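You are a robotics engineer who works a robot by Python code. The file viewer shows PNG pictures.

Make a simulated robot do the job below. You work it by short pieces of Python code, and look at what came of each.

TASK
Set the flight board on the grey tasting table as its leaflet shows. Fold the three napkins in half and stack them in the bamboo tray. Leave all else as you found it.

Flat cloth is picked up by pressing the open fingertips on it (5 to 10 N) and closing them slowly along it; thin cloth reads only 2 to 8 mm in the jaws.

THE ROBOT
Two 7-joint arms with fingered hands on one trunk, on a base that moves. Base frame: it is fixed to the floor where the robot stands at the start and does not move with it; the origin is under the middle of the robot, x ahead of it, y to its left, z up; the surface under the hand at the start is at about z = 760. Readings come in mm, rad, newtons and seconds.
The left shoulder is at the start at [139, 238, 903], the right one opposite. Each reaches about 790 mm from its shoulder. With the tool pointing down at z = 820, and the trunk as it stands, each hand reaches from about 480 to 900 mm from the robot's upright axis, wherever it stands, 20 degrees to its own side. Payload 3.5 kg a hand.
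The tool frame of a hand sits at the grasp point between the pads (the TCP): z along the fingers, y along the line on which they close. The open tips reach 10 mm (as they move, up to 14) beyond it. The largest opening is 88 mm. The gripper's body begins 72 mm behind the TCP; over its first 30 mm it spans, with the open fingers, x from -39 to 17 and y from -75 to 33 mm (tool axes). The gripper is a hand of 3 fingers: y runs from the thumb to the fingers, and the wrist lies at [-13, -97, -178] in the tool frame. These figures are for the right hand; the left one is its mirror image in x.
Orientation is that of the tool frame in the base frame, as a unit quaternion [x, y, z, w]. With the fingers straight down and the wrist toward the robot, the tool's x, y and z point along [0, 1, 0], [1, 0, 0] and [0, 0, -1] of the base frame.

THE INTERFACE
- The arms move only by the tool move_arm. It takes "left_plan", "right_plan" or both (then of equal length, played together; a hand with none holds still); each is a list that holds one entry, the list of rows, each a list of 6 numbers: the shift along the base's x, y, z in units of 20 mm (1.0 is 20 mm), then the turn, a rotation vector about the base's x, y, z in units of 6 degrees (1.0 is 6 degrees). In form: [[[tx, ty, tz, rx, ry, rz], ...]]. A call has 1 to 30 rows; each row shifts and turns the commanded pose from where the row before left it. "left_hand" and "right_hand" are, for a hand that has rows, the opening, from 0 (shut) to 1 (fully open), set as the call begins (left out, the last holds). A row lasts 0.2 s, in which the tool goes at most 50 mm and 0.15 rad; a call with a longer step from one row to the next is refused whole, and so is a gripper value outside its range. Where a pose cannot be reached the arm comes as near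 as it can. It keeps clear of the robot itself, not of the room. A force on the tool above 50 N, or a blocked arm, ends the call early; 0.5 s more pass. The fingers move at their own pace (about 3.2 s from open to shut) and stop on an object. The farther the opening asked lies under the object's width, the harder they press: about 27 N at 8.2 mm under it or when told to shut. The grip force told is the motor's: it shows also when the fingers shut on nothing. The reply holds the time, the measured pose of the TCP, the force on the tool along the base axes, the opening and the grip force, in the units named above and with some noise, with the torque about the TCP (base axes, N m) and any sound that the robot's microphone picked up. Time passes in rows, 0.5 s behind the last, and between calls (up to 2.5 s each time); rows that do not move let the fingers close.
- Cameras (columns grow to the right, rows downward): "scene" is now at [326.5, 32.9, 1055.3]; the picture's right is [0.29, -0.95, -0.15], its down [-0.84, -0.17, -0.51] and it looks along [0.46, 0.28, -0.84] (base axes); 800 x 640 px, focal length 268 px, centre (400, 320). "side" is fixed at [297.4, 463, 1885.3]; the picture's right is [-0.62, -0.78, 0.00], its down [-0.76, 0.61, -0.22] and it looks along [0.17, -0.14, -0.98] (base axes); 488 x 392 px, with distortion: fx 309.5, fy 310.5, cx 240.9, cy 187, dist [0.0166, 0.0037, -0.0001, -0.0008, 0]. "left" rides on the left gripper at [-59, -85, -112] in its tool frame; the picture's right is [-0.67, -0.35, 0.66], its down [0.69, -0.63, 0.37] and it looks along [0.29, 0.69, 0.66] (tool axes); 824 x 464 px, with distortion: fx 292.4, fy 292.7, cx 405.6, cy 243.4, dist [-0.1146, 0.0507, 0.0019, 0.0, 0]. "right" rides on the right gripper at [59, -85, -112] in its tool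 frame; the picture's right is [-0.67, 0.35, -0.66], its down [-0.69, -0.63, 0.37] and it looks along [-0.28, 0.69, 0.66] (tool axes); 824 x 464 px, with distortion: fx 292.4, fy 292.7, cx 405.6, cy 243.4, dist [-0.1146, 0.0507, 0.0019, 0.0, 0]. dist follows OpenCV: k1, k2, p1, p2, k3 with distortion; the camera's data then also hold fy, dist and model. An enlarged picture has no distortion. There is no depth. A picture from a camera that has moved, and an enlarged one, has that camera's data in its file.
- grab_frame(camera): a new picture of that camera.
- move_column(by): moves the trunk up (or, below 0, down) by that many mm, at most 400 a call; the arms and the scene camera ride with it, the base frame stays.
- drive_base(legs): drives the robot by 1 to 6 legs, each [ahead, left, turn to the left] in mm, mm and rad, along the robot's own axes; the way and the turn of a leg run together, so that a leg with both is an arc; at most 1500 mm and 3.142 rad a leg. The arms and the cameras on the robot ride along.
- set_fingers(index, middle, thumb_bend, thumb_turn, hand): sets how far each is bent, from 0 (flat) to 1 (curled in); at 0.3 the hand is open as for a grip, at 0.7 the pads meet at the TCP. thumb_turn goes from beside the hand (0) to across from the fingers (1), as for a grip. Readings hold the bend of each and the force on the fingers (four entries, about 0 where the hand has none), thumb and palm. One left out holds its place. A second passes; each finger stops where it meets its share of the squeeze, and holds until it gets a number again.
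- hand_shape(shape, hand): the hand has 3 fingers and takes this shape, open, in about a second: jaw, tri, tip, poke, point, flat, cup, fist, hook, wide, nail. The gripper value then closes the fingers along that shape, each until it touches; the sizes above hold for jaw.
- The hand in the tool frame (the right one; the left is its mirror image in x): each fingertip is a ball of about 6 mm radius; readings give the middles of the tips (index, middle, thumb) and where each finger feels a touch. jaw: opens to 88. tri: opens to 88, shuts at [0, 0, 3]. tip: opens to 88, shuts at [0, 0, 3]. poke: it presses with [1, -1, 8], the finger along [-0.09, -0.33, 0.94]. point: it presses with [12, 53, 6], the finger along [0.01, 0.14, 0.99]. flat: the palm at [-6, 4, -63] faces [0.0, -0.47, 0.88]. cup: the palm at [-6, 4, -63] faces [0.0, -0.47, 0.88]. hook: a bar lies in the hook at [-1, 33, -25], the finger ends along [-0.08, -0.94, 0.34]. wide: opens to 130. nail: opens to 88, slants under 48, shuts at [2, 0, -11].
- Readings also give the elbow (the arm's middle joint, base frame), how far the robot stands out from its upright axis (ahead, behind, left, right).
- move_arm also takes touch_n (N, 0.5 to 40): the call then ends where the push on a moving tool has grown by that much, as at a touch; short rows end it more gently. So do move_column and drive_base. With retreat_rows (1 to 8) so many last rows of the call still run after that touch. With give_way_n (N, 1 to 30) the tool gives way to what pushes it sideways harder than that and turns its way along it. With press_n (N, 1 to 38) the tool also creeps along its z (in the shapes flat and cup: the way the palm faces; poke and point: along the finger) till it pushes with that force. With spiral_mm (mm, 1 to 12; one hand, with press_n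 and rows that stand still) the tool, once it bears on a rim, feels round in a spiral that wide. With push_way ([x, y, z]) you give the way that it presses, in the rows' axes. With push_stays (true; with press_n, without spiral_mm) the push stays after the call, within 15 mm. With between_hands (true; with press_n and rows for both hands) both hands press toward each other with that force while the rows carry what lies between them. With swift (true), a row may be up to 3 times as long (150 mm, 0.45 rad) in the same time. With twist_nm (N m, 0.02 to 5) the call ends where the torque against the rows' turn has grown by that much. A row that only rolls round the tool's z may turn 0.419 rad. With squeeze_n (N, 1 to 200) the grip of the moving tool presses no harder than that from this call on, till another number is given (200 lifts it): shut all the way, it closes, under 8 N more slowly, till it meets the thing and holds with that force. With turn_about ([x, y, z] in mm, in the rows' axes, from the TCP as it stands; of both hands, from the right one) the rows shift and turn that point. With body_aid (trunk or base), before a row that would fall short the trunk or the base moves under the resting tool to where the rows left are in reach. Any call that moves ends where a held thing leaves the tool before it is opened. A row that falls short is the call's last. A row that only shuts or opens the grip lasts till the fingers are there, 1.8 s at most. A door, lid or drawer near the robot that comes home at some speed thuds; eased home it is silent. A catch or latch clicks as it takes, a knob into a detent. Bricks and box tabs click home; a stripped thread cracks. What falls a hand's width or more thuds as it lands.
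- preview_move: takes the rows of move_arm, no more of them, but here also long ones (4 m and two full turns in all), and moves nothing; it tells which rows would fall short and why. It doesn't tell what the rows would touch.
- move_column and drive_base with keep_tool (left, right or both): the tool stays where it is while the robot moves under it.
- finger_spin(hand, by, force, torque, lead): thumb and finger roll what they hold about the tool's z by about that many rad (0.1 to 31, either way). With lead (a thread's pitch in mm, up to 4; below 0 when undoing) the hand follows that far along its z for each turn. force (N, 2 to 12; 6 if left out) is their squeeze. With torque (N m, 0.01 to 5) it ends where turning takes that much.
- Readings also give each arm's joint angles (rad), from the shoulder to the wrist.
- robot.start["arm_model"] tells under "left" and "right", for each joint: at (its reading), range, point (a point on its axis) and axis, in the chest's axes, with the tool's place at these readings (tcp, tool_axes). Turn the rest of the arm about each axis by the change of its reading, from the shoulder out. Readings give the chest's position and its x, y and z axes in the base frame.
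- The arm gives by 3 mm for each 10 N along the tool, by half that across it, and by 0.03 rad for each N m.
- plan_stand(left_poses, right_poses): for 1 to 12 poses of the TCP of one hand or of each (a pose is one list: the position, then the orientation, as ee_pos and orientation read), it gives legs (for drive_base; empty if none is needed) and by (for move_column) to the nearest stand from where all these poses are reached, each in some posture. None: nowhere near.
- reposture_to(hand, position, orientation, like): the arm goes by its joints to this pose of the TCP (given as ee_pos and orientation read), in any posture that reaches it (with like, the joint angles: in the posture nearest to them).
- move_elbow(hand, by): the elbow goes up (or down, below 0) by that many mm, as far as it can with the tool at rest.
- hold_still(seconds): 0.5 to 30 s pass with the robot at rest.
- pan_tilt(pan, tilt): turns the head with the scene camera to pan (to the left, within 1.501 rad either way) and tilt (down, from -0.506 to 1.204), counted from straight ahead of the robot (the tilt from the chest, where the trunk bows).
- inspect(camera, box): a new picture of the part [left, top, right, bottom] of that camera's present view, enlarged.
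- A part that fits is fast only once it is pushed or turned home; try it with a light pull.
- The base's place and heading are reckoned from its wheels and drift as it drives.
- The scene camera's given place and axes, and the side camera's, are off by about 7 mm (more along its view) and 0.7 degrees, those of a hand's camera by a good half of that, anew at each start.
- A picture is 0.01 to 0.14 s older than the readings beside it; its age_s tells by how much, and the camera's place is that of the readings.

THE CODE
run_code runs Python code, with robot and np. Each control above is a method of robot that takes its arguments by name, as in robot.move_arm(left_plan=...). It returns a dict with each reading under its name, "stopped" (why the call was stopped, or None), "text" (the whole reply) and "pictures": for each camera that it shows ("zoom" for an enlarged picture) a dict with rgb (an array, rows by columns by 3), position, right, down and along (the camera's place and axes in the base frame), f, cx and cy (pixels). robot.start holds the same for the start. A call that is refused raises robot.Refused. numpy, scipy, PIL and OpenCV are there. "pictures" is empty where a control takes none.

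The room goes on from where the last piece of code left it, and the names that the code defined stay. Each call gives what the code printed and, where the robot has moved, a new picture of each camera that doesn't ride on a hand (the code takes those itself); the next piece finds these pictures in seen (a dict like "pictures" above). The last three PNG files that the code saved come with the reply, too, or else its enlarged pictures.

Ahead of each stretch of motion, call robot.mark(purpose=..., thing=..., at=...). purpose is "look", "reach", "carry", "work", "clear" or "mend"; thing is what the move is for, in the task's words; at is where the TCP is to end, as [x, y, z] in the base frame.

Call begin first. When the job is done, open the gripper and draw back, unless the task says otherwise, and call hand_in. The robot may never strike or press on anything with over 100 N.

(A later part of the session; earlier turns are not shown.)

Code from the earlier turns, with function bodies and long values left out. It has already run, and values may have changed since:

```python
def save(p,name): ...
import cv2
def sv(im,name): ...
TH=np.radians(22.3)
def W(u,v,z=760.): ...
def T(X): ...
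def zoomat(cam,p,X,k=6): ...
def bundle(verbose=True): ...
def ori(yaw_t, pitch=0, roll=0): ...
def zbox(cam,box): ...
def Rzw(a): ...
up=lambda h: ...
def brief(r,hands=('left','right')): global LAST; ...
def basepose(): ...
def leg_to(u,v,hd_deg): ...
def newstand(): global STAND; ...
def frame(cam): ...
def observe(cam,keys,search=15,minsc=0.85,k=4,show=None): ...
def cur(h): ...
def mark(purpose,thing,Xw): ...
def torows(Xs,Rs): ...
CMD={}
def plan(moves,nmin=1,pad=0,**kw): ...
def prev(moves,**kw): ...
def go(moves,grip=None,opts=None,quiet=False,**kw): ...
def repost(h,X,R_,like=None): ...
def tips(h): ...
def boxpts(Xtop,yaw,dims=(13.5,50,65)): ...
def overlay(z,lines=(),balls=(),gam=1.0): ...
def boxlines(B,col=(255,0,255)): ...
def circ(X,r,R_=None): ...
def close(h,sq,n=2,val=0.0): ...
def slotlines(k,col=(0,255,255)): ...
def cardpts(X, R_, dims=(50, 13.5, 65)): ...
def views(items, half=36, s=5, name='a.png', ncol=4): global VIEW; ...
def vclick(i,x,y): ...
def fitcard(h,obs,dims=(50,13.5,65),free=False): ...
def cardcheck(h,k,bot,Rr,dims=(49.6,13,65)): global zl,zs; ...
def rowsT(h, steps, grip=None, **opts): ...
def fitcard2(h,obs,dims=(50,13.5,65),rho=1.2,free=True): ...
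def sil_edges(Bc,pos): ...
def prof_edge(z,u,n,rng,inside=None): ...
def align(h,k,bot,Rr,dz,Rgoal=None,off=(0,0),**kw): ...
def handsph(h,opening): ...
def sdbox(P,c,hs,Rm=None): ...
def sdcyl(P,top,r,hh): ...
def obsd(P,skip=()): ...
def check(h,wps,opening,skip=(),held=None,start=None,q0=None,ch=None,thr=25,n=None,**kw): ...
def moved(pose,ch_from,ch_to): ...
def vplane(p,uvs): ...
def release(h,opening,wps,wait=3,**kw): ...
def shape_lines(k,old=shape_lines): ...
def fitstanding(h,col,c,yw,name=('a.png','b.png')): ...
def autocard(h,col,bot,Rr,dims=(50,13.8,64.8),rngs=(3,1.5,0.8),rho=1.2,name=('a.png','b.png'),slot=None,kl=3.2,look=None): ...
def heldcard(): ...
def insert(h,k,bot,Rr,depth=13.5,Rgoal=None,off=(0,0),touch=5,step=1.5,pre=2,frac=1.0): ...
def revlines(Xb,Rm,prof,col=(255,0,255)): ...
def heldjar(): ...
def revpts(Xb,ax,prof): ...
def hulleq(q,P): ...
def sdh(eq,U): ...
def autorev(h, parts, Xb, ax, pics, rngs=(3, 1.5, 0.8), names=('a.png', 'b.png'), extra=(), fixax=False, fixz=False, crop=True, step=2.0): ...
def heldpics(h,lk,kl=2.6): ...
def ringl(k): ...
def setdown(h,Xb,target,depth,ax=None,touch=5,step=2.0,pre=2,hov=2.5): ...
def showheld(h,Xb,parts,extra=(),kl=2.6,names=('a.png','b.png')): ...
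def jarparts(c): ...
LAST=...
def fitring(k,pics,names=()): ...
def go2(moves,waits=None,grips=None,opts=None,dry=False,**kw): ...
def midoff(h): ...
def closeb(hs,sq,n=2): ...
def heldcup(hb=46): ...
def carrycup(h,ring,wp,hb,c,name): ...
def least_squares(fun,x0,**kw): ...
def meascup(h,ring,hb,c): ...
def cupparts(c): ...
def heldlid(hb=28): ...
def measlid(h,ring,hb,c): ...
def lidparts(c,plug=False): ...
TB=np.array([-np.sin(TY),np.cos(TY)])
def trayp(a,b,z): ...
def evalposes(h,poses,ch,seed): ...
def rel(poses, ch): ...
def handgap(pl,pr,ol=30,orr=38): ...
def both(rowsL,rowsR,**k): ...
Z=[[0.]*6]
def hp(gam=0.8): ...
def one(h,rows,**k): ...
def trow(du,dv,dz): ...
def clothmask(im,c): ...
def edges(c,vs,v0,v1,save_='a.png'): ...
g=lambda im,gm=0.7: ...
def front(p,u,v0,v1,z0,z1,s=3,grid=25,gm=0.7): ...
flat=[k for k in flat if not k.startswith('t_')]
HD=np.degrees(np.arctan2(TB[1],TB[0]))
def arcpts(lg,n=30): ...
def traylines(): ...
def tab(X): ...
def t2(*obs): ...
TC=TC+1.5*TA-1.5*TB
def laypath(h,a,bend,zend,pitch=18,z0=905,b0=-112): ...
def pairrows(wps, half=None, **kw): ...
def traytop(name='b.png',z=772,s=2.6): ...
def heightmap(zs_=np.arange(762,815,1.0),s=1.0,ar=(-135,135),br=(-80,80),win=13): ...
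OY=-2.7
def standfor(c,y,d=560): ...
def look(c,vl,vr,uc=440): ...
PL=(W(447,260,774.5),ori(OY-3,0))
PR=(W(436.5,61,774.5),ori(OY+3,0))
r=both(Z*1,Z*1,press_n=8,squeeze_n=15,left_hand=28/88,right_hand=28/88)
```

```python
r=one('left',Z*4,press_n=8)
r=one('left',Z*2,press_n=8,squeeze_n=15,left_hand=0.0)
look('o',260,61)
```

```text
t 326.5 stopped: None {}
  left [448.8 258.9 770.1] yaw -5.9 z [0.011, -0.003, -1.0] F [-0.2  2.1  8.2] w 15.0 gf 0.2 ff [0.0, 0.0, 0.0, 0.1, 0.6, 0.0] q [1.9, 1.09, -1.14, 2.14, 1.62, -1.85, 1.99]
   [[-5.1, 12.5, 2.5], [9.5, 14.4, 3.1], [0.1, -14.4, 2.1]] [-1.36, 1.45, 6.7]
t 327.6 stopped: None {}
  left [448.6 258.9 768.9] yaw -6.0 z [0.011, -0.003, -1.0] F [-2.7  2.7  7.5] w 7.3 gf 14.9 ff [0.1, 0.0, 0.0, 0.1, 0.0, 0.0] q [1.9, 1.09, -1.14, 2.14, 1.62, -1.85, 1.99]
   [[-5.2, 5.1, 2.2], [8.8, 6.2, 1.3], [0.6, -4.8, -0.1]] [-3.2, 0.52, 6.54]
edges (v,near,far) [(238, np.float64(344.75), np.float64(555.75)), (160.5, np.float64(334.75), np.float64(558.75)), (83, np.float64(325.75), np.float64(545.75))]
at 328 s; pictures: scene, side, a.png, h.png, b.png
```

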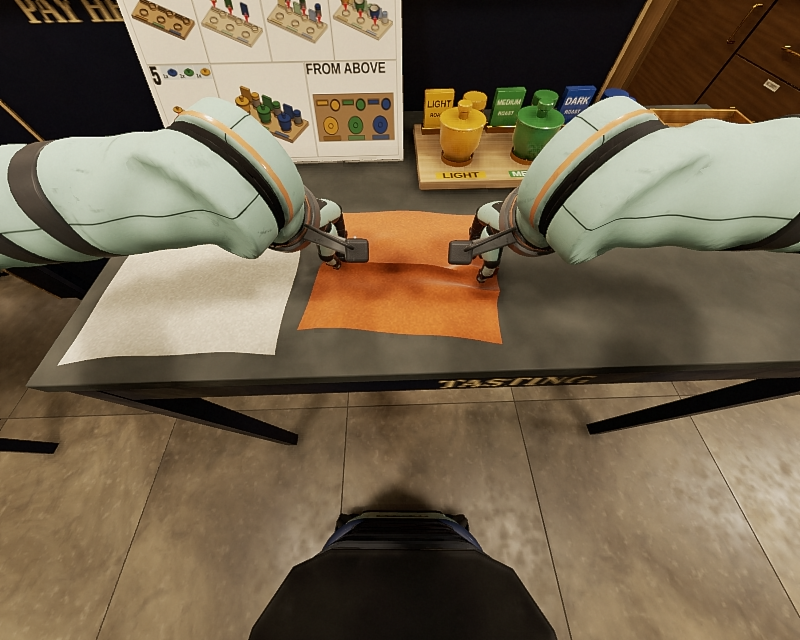

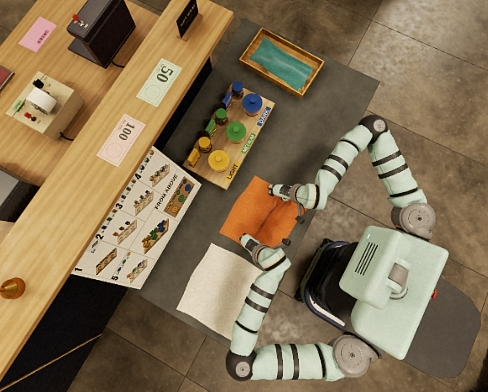

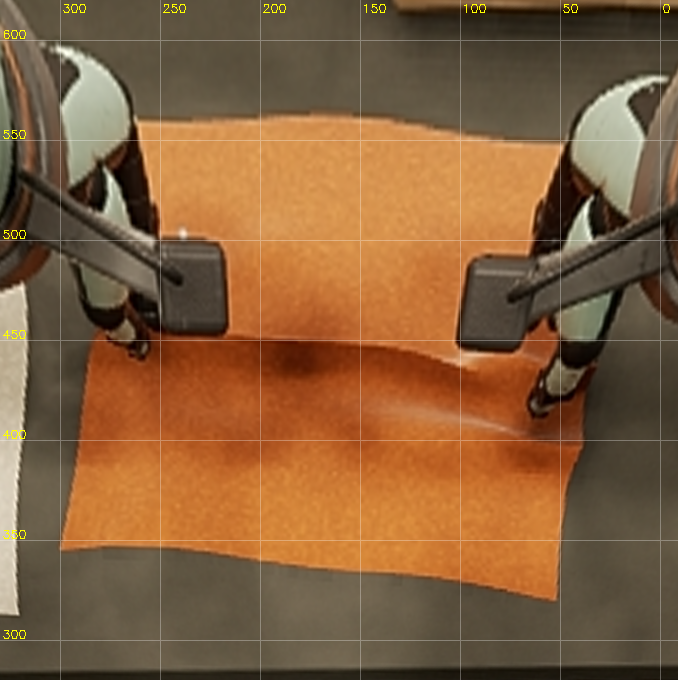

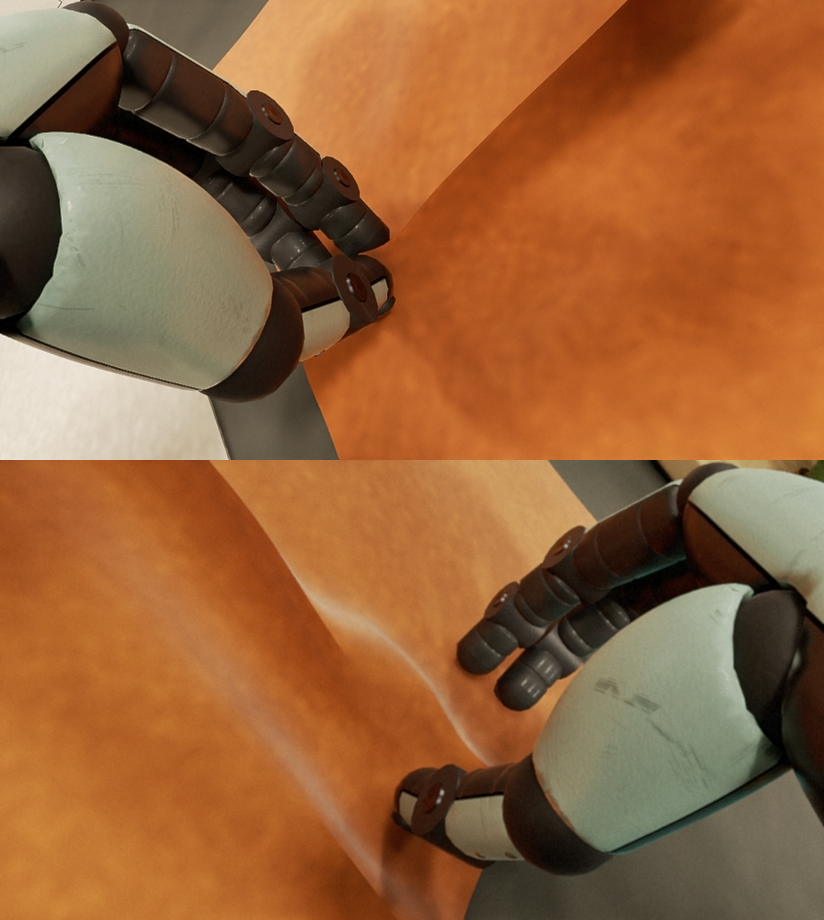

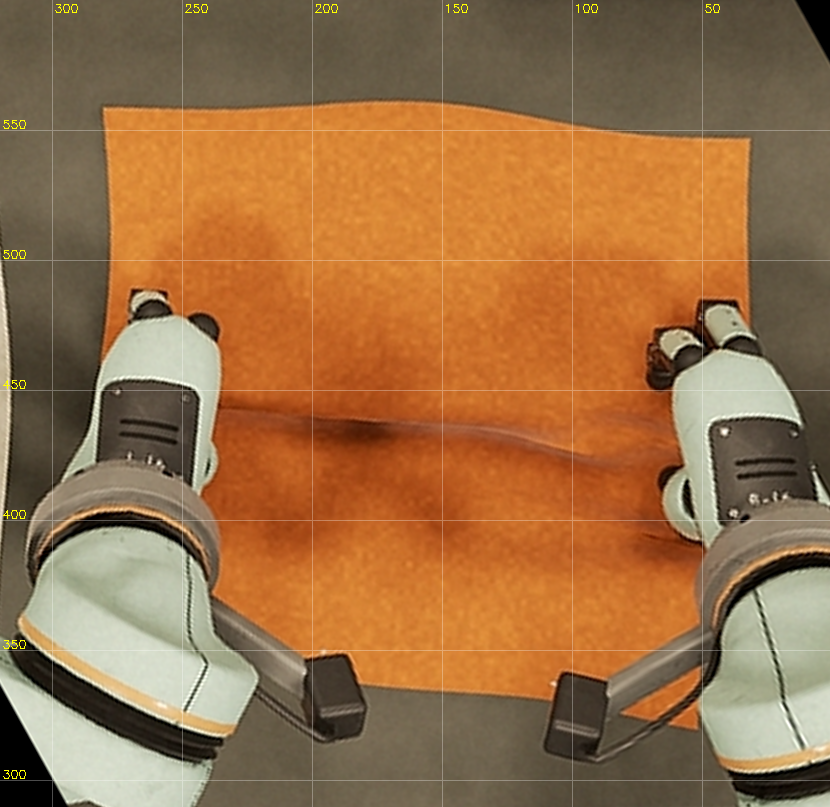

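```python
r=one('right',Z*4,press_n=8)
r=one('right',Z*2,press_n=8,squeeze_n=7.5,right_hand=0.0)
look('o',260,61)
```

```text
t 328.8 stopped: None {}
  right [436.4  61.3 770.3] yaw 0.2 z [0.004, -0.002, -1.0] F [-0.5  1.3  8.4] w 27.6 gf 0.1 ff [0.0, 0.1, 0.1, 0.0, 0.1, 0.0] q [2.04, 1.17, -1.32, 2.18, 1.63, -1.74, 2.04]
   [[4.7, 20.2, 3.6], [-9.3, 20.3, 3.2], [1.1, -21.5, 2.9]] [-0.67, 1.08, 7.42]
t 331.1 stopped: None {}
  right [436.8  61.5 769.2] yaw 0.2 z [0.007, -0.003, -1.0] F [ 3.1 -0.9  5.5] w 4.5 gf 7.8 ff [0.0, 0.0, 0.1, 0.1, 0.0, 0.0] q [2.04, 1.17, -1.32, 2.18, 1.62, -1.74, 2.04]
   [[3.6, 3.8, 2.2], [-8.5, 0.3, 2.0], [1.1, -9.2, 1.7]] [3.2, 1.56, 6.02]
edges (v,near,far) [(238, np.float64(345.75), np.float64(555.25)), (160.5, np.float64(334.75), np.float64(557.75)), (83, np.float64(327.25), np.float64(541.25))]
at 331 s; pictures: scene, side, a.png, h.png, b.png
```

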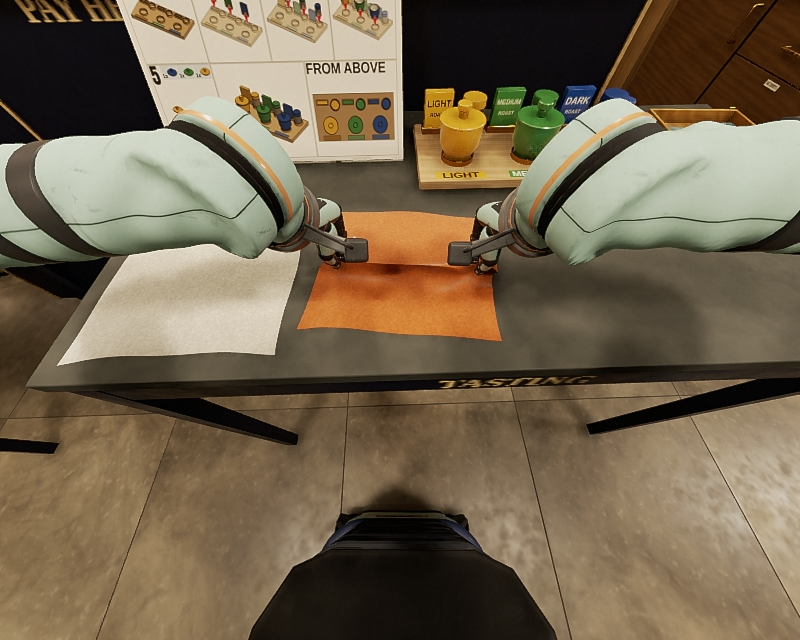

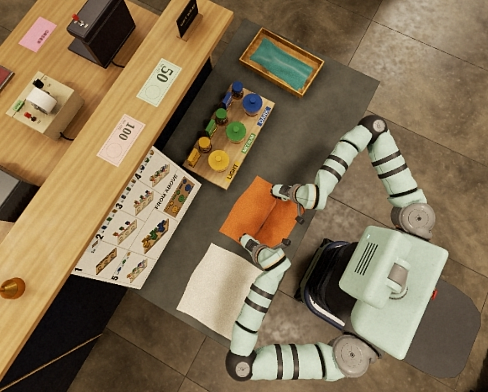

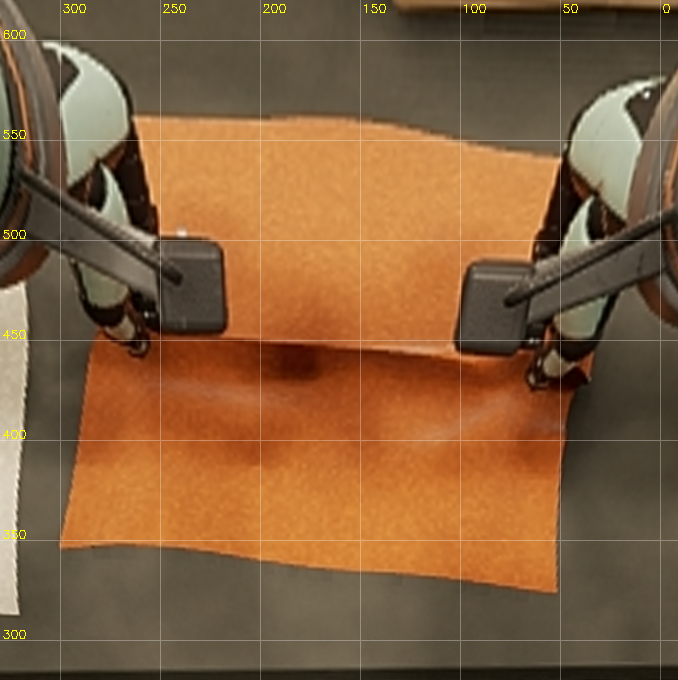

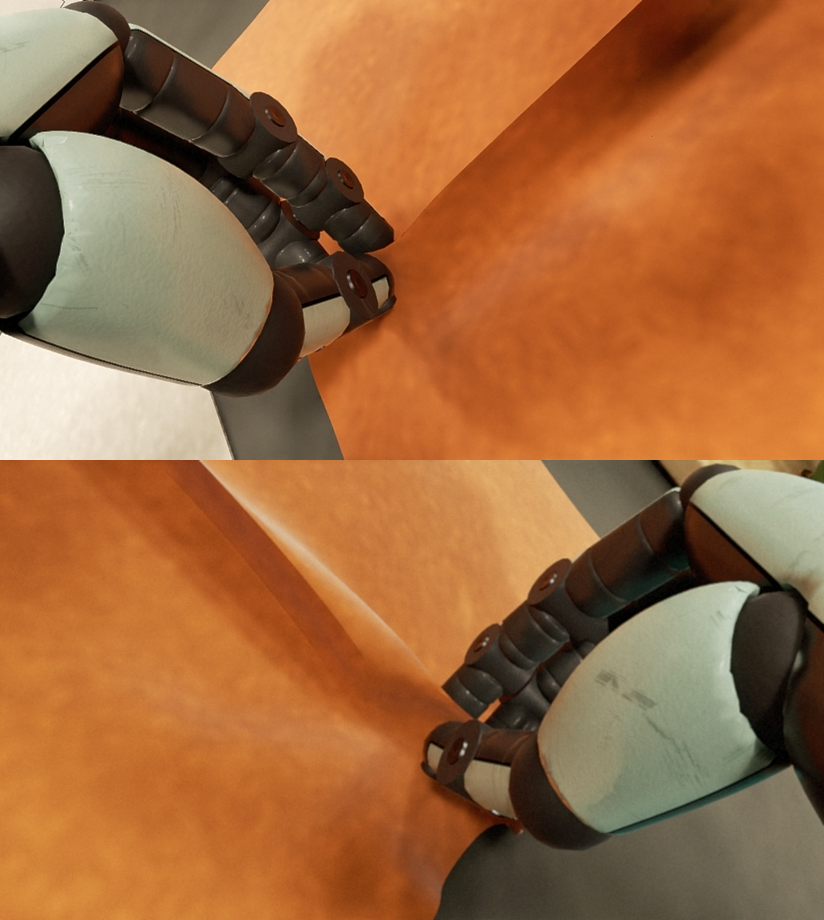

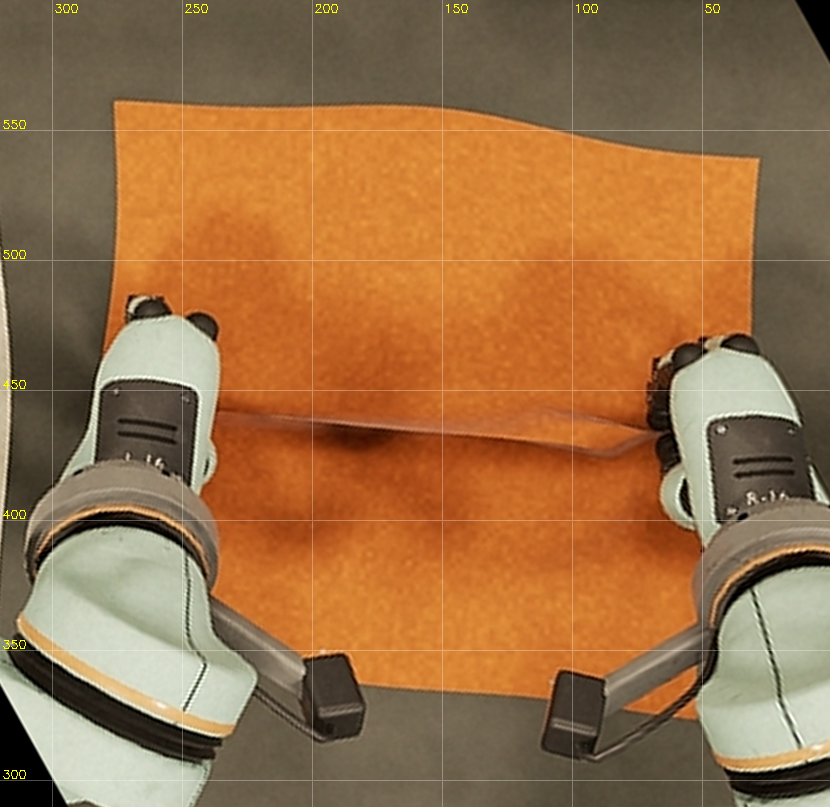

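```python
CMD.clear(); Xl,Rl=cur('left'); Xr,Rr=cur('right'); print(T(Xl),T(Xr))
mark('work','orange napkin',Xl+up(150))
mv={'left':[(Xl+up(45),Rl)],'right':[(Xr+up(45),Rr)]}; rows,_=plan(mv,vmax=10,acc=4)
r=both(Z+rows['left'],Z+rows['right'],squeeze_n=15,left_hand=0.0,right_hand=0.0)
look('o',260,61); z=zbox('scene',[275,180,535,388]); save(z,'a.png')
```

```text
[448.9 259.5 769.3] [436.8  61.5 769.2]
t 333.3 stopped: None {}
  left [448.9 258.9 811.7] yaw -6.0 z [0.011, -0.003, -1.0] F [-0.2 -3.3 -1.8] w 0.6 gf 14.9 ff [0.0, 0.0, 0.0, 0.0, 0.0, 0.0] q [2.0, 1.11, -1.11, 2.12, 1.76, -1.9, 1.98]
  right [436.6  60.9 812.5] yaw 0.1 z [0.006, -0.001, -1.0] F [ 1.   3.7 -0.7] w 0.0 gf 15.2 ff [0.0, 0.0, 0.1, 0.1, 0.0, 0.1] q [2.14, 1.19, -1.28, 2.16, 1.77, -1.79, 2.01]
   [[-2.4, 5.7, 2.8], [8.9, 1.8, 0.8], [2.7, -2.6, 1.4]] [[4.8, 2.6, 2.9], [-9.6, -3.4, 2.5], [1.3, -7.9, 2.2]]
edges (v,near,far) [(238, np.float64(364.75), np.float64(545.25)), (160.5, np.float64(352.25), np.float64(543.75)), (83, np.float64(341.25), np.float64(620.25))]
at 333 s; pictures: scene, side, h.png, b.png, a.png
```

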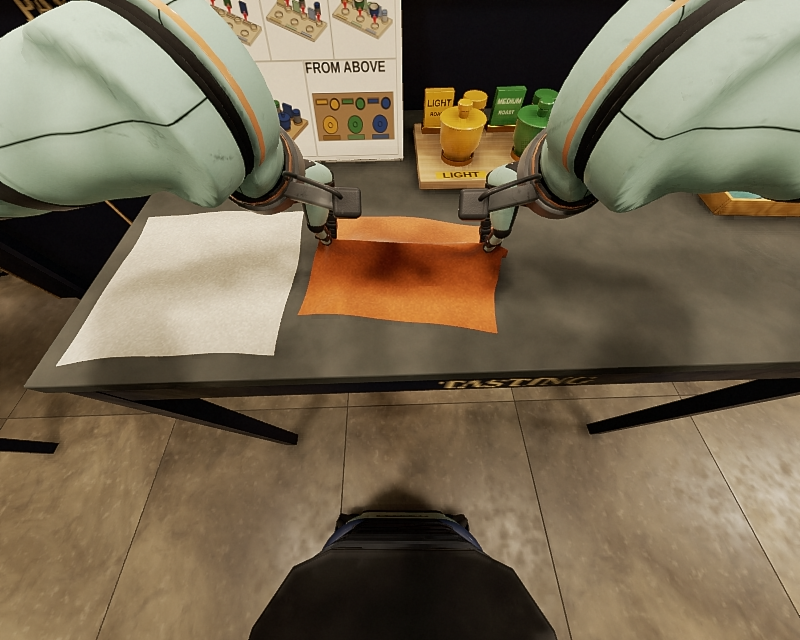

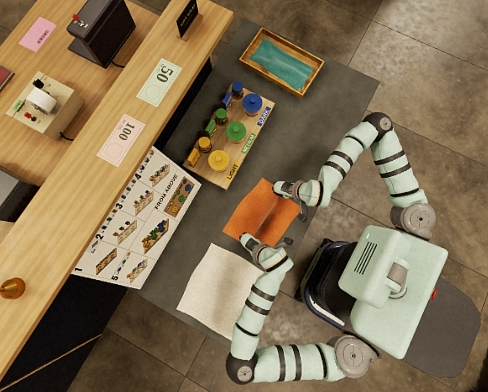

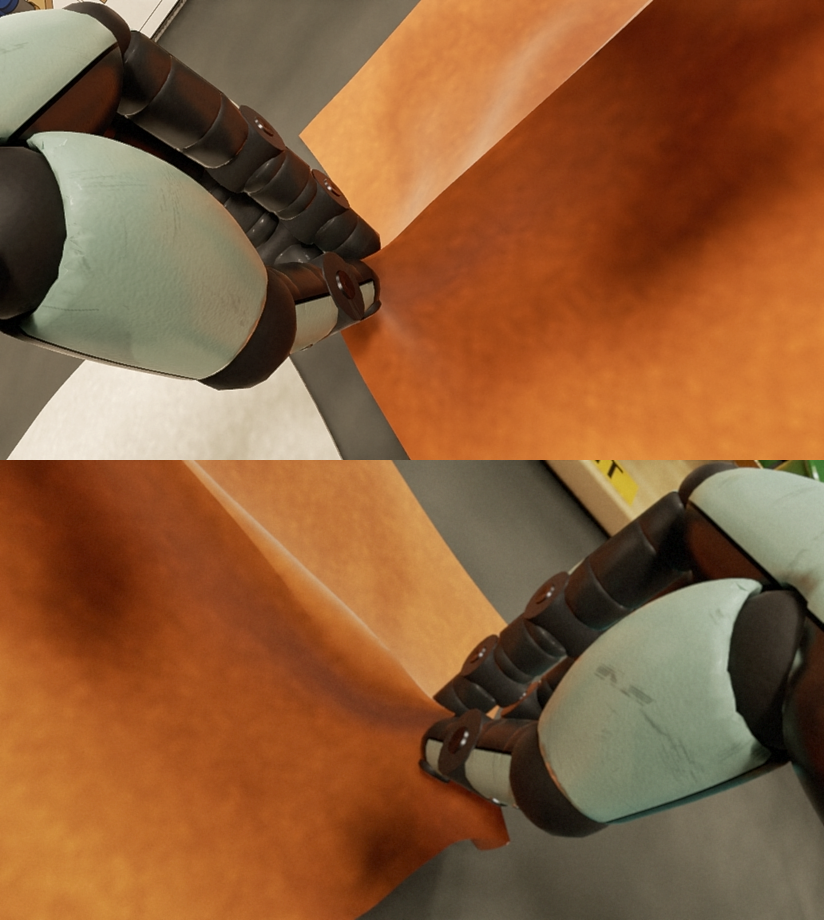

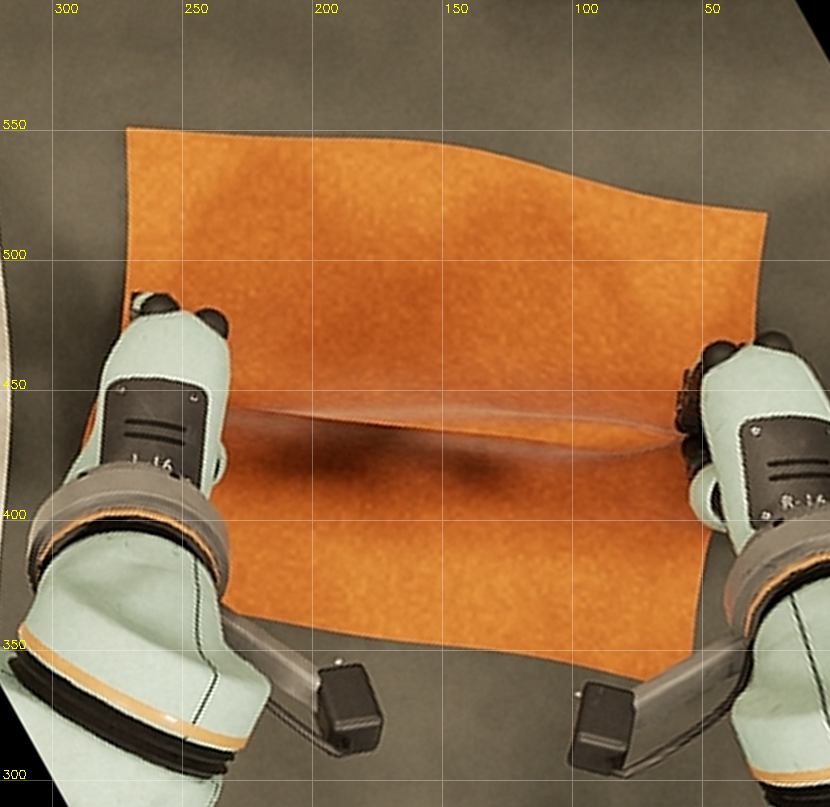

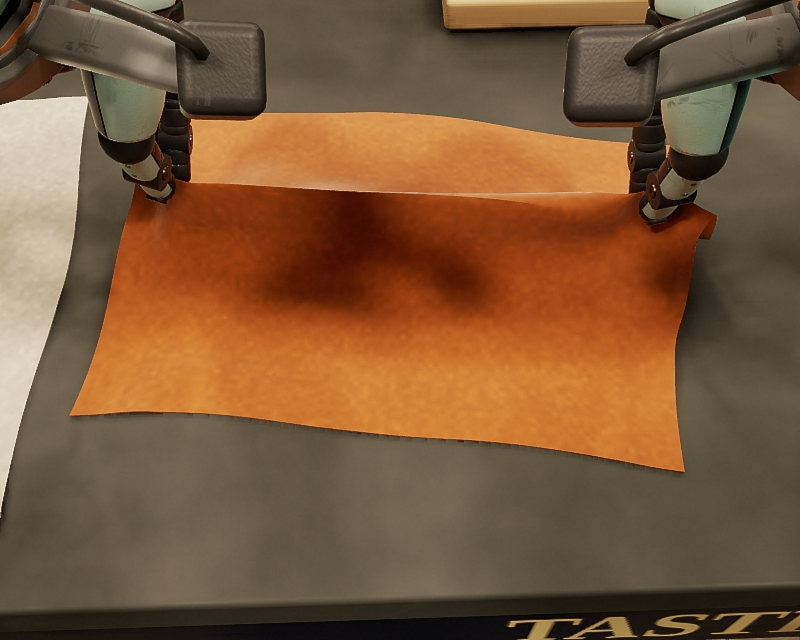

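```python
(Xl,Rl),(Xr,Rr)=cur('left'),cur('right'); C=(Xl+Xr)/2; hf=np.linalg.norm(Xl-Xr)/2; print(hf)
Bp,bh=basepose(); bh=np.degrees(bh-TH); Cn=Bp+Rzw(TH+np.radians(bh)).apply([565,0,930]); print(T(C),T(Cn))
o=pairrows([(np.r_[C[:2],880],OY-0.5,0),(np.r_[C[:2],930],OY,0)],half=hf-1,vmax=20,acc=6)
r=both(torows(*o['left'])+Z,torows(*o['right'])+Z)
a,b=hp(); z=zbox('scene',[235,100,575,372]); sv(front(z,441,10,310,750,960),'a.png'); zc=z
s_=frame('side'); zs=zoomat('side',s_,W(440,160,870),4); sv(cv2.resize(g(zs['rgb']),None,fx=2,fy=2),'b.png')
```

```text
99.21069750787964
[442.8 159.9 812.1] [428.5 169.1 930. ]
t 335.5 stopped: None {}
  left [447.7 257.8 929.7] yaw -5.5 z [-0.002, -0.001, -1.0] F [ 0.   0.1 -2.5] w 0.6 gf 14.9 ff [0.0, 0.0, 0.0, 0.0, 0.0, 0.0] q [2.29, 1.12, -1.1, 1.92, 2.1, -2.04, 1.92]
  right [439.1  62.3 929.6] yaw 0.2 z [0.003, -0.001, -1.0] F [ 1.8  0.7 -0.6] w 0.0 gf 14.9 ff [0.1, 0.1, 0.0, 0.0, 0.1, 0.0] q [2.4, 1.18, -1.24, 1.96, 2.1, -1.94, 1.91]
   [[-2.4, 5.7, 2.8], [8.9, 1.8, 0.8], [2.7, -2.6, 1.4]] [[4.8, 2.6, 2.9], [-9.6, -3.4, 2.5], [1.3, -7.9, 2.2]]
at 337 s; pictures: scene, side, h.png, a.png, b.png
```

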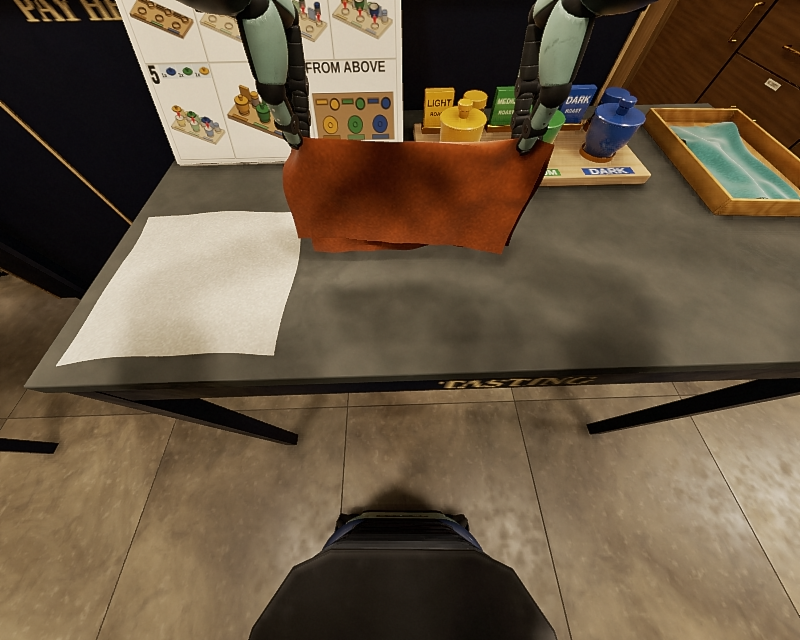

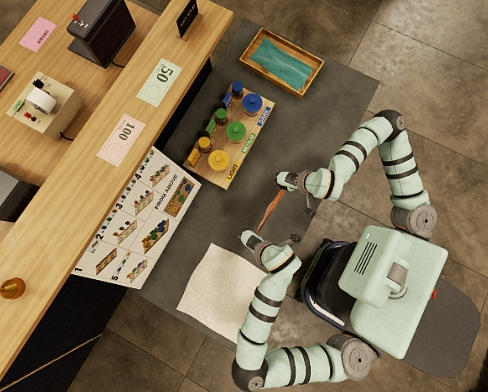

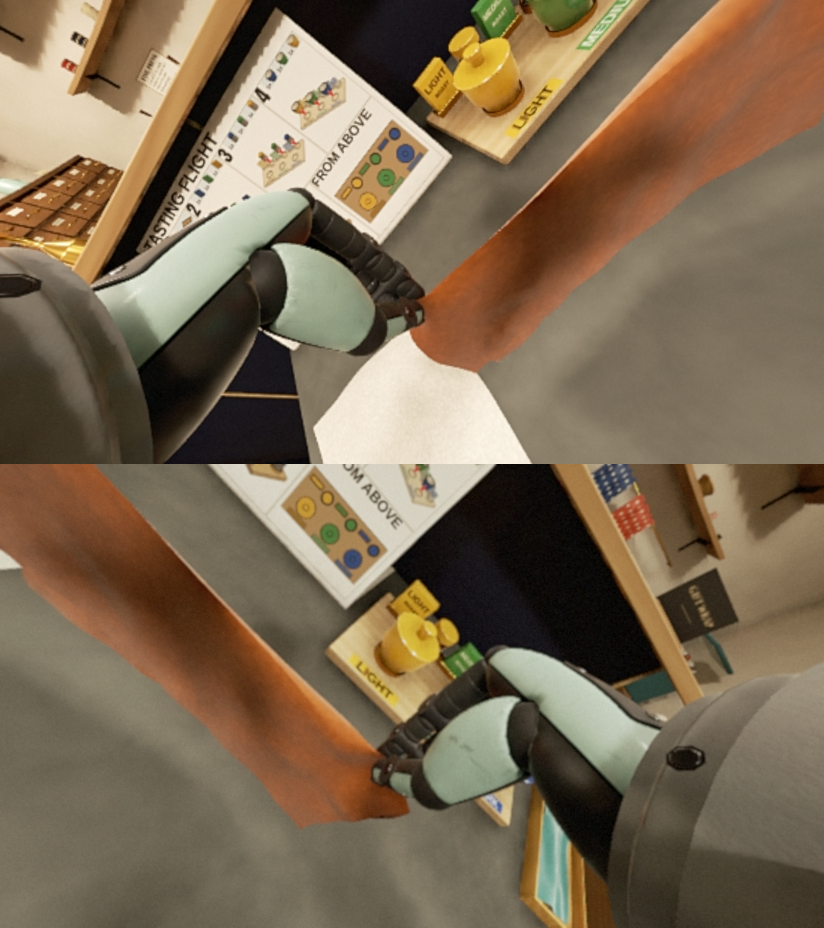

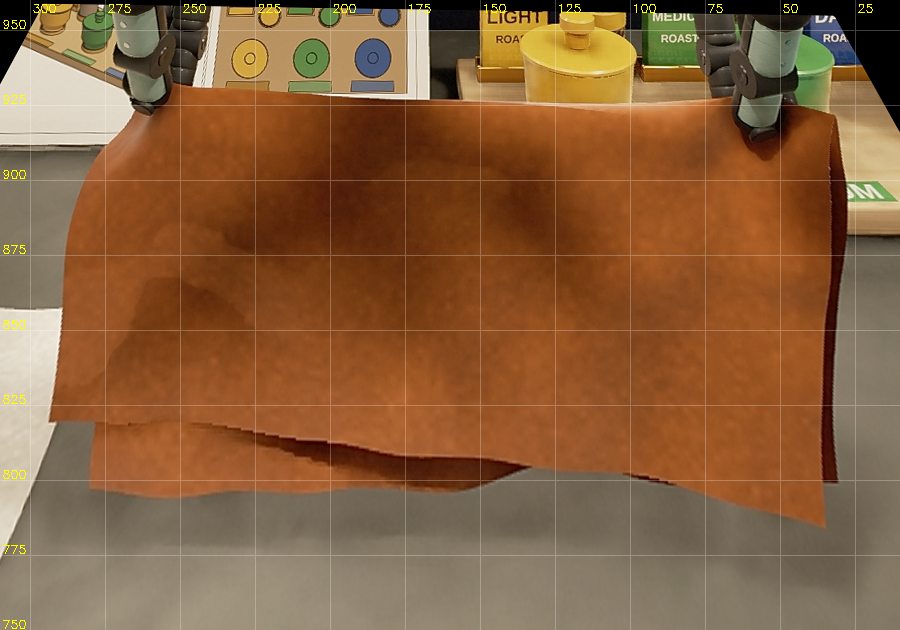

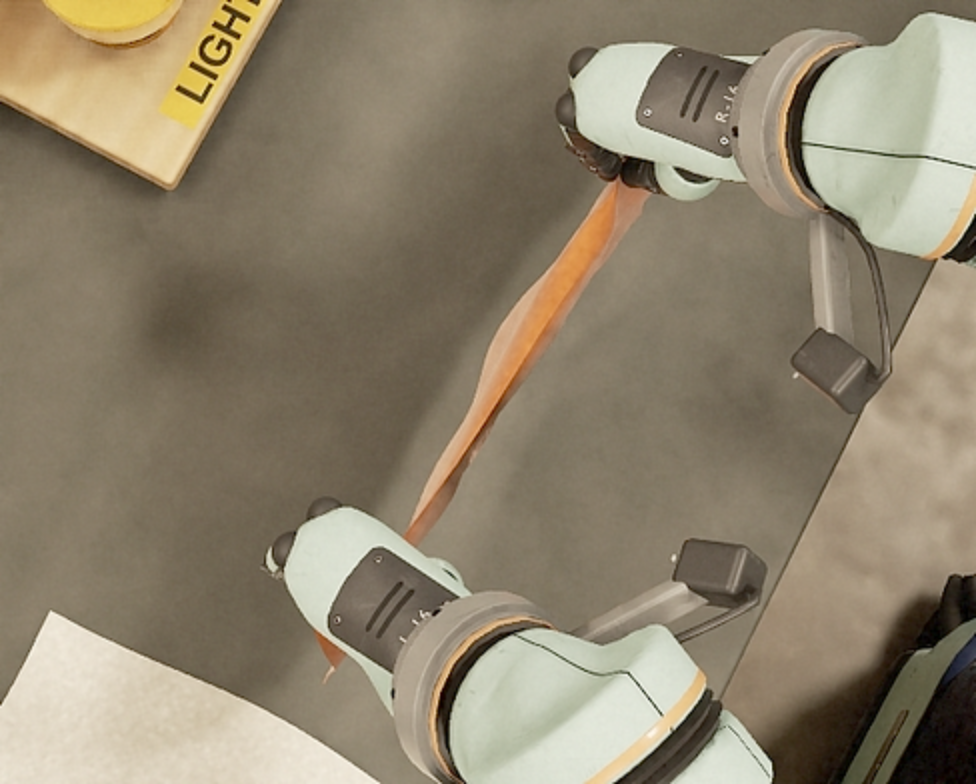

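```python
flat=[k for k in flat if not k.startswith('o_')]
mark('carry','orange napkin',trayp(-98,58,786))
lg=leg_to(-136,-480,0); print(lg)
r=robot.drive_base(legs=[lg]); newstand(); CMD.clear(); brief(r); print(T(basepose()[0]),np.degrees(basepose()[1]-TH))
assert not r['stopped']
observe('scene',['light','medium','dark'],search=30,minsc=0.8,k=5); observe('left',['tray','dark'],search=30,minsc=0.8); observe('right',['dark','medium'],search=30,minsc=0.8)
hp();
```

```text
[8.051244652833605, -662.2055498700691, 0.023222513420393165]
t 341.0 stopped: None {}
  left [ 442.7 -391.7  929.1] yaw -4.7 z [-0.002, -0.001, -1.0] F [ 1.  -0.6 -0.1] w 0.6 gf 15.0 ff [0.0, 0.1, 0.1, 0.0, 0.0, 0.1] q [2.29, 1.12, -1.1, 1.92, 2.1, -2.04, 1.92]
  right [ 436.3 -587.7  929.4] yaw 1.1 z [0.001, -0.002, -1.0] F [-1.   1.4  0.8] w 0.0 gf 15.2 ff [0.0, 0.1, 0.0, 0.0, 0.1, 0.1] q [2.4, 1.19, -1.24, 1.96, 2.1, -1.94, 1.91]
[-144.9 -474.6    0. ] -0.7575942135436247
scene light 0.96 [1.3, -4.2]; medium 0.96 [0.9, -3.9]; dark 0.98 [0.5, -3.7]
left tray 0.25 [23.4, 2.3] X; dark 0.16 [1.0, 9.5] X
right
at 342 s; pictures: scene, side, h.png
```

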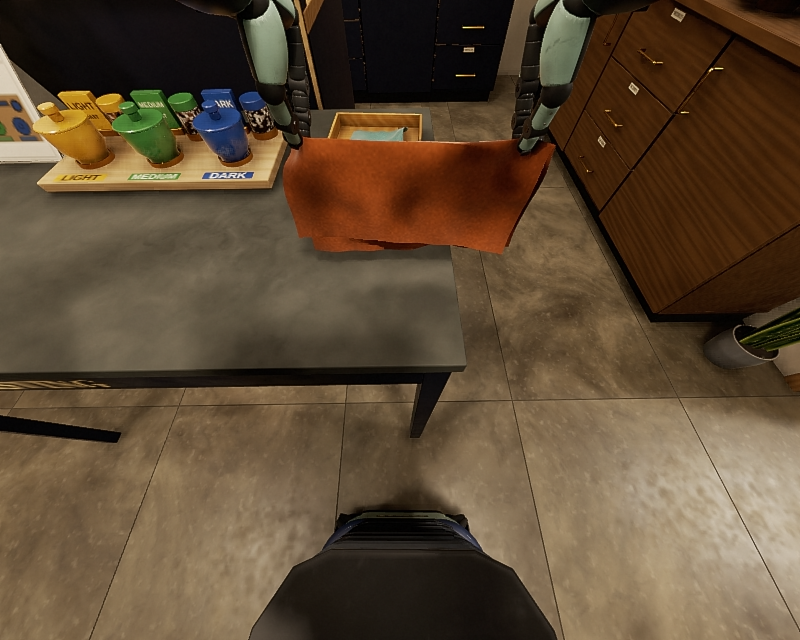

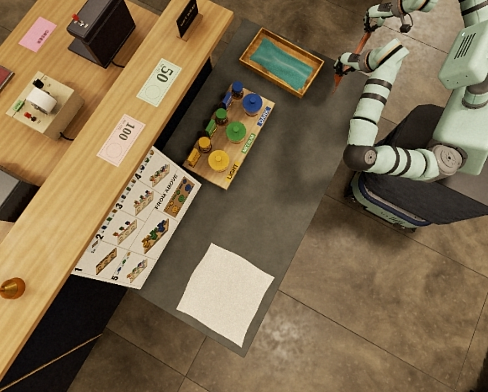

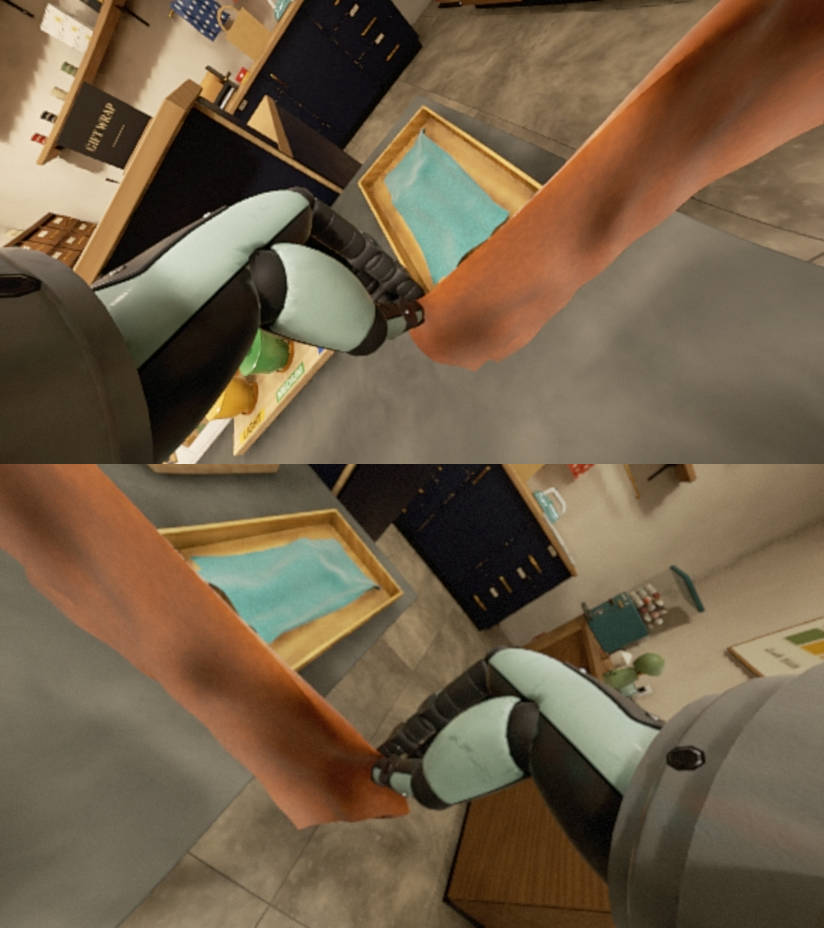

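```python
flat=[k for k in flat if k!='tray']
bundle(False); print(T(basepose()[0]),np.degrees(basepose()[1]-TH))
SB=TC-700*TB; lg=leg_to(SB[0],SB[1],HD+1); pts=arcpts(lg)
print(lg,min(np.linalg.norm(p_-[287,-545]) for p_,h in pts),min(p_[1] for p_,h in pts))
r=robot.drive_base(legs=[lg]); newstand(); CMD.clear(); brief(r)
p=observe('scene',['light','medium','dark','w_fr'],search=40,minsc=0.8,k=6)
a=observe('left',['light','medium','dark'],search=40,minsc=0.8,k=4)
b=observe('right',['dark'],search=40,minsc=0.8,k=4); hp();
```

```text
[-144.  -474.2    0. ] -0.5081886267967722
[128.20811067564074, -1106.9331554383982, 1.5290513432458535] 399.8158438076137 -1125.4499127369209
t 347.5 stopped: None {}
  left [ 563.1 -537.8  929.6] yaw 83.8 z [0.002, -0.0, -1.0] F [1.1 0.2 0.4] w 0.6 gf 15.2 ff [0.0, 0.0, 0.0, 0.0, 0.0, 0.0] q [2.29, 1.12, -1.1, 1.92, 2.1, -2.04, 1.92]
  right [ 758.7 -549.2  929.7] yaw 89.5 z [0.0, 0.002, -1.0] F [-1.3  0.3  0.4] w 0.0 gf 15.4 ff [0.0, 0.0, 0.0, 0.0, 0.0, 0.0] q [2.4, 1.18, -1.24, 1.96, 2.1, -1.94, 1.91]
scene light 0.89 [-9.5, -3.0]; medium 0.85 [-8.5, -3.1]; dark 0.92 [-7.4, -3.1]; w_fr 0.99 [-13.3, -1.4]
left light 0.84 [-10.4, -1.9]; medium 0.85 [-9.3, -2.1]; dark 0.93 [-8.4, -2.1]
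right dark 0.84 [-6.7, -2.4]
at 348 s; pictures: scene, side, h.png
```

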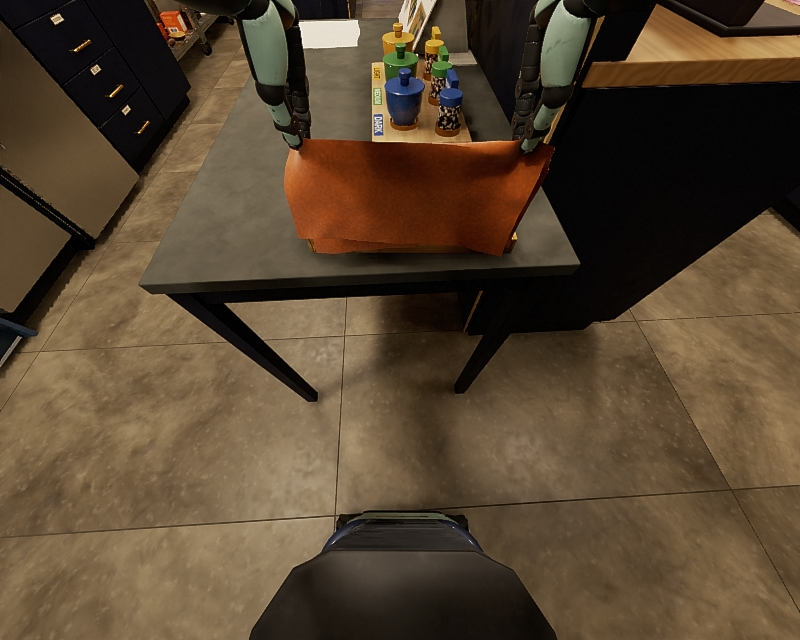

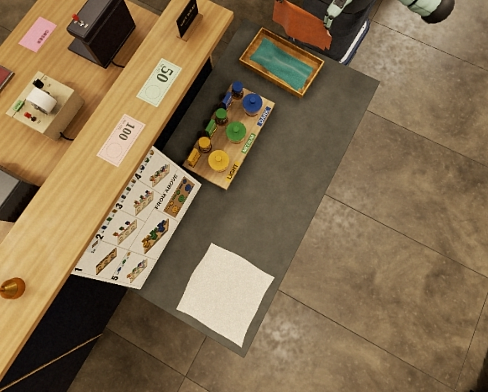

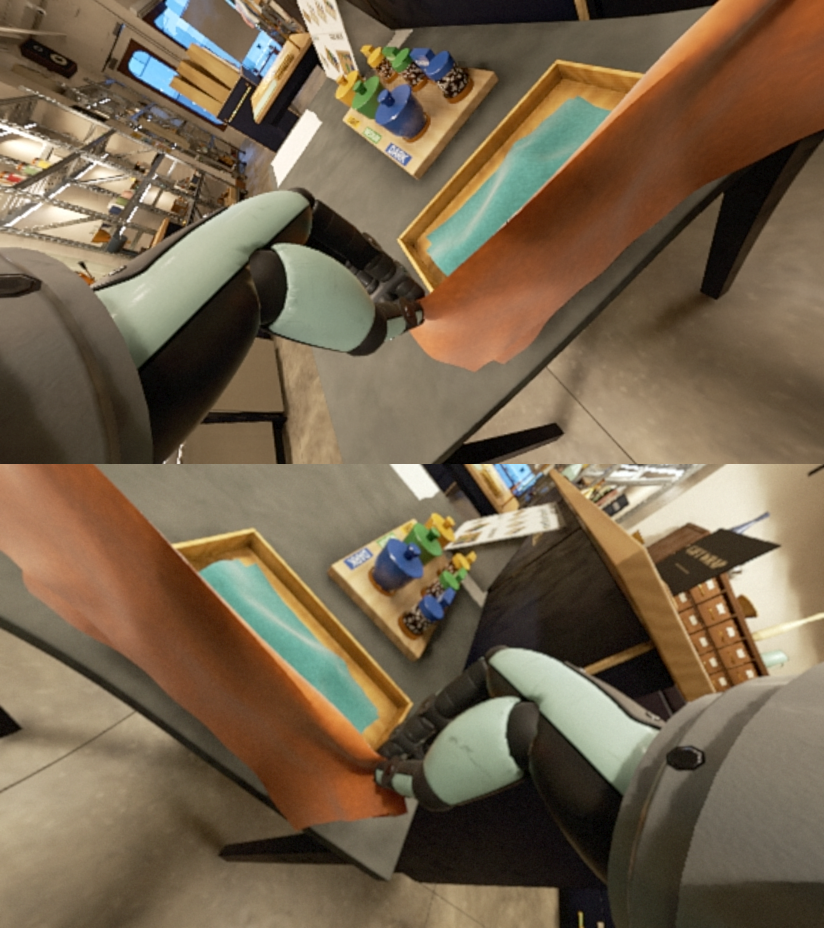

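```python
bundle(False); brief(LAST); print(T(basepose()[0]),np.degrees(basepose()[1]-TH), tab(cur('left')[0]),tab(cur('right')[0]))
def traylines():
    rect=lambda a,b,z:np.array([trayp(-a,-b,z),trayp(a,-b,z),trayp(a,b,z),trayp(-a,b,z),trayp(-a,-b,z)])
    den=lambda L:np.vstack([np.linspace(L[i],L[i+1],12) for i in range(len(L)-1)])
    return [(den(rect(140.5,82.5,787)),(0,0,255)),(den(rect(140.5,82.5,765)),(0,255,0))]
a=frame('left'); b=frame('right')
za=zoomat('left',a,trayp(0,40,780),2); zb=zoomat('right',b,trayp(0,40,780),2)
sv(np.vstack([overlay(za,traylines()),overlay(zb,traylines())]),'h.png')
zs=zbox('side',[235,0,350,92]); sv(cv2.resize(overlay(zs,traylines(),gam=0.8),None,fx=2,fy=2,interpolation=cv2.INTER_CUBIC),'b.png')
zc=zbox('scene',[260,90,570,338]); sv(g(zc['rgb']),'a.png')
```

```text
t 347.5 stopped: None {}
  left [ 566.6 -534.8  929.6] yaw 83.2 z [0.002, -0.0, -1.0] F [1.1 0.2 0.4] w 0.6 gf 15.2 ff [0.0, 0.0, 0.0, 0.0, 0.0, 0.0] q [2.29, 1.12, -1.1, 1.92, 2.1, -2.04, 1.92]
  right [ 762.  -548.4  929.7] yaw 88.8 z [0.0, 0.002, -1.0] F [-1.3  0.3  0.4] w 0.0 gf 15.4 ff [0.0, 0.0, 0.0, 0.0, 0.0, 0.0] q [2.4, 1.18, -1.24, 1.96, 2.1, -1.94, 1.91]
[  628.5 -1124.5     0. ] 86.98296160052062 [-101.1 -116.4  929.6] [  94.7 -116.6  929.7]
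at 348 s; pictures: h.png, b.png, a.png
```

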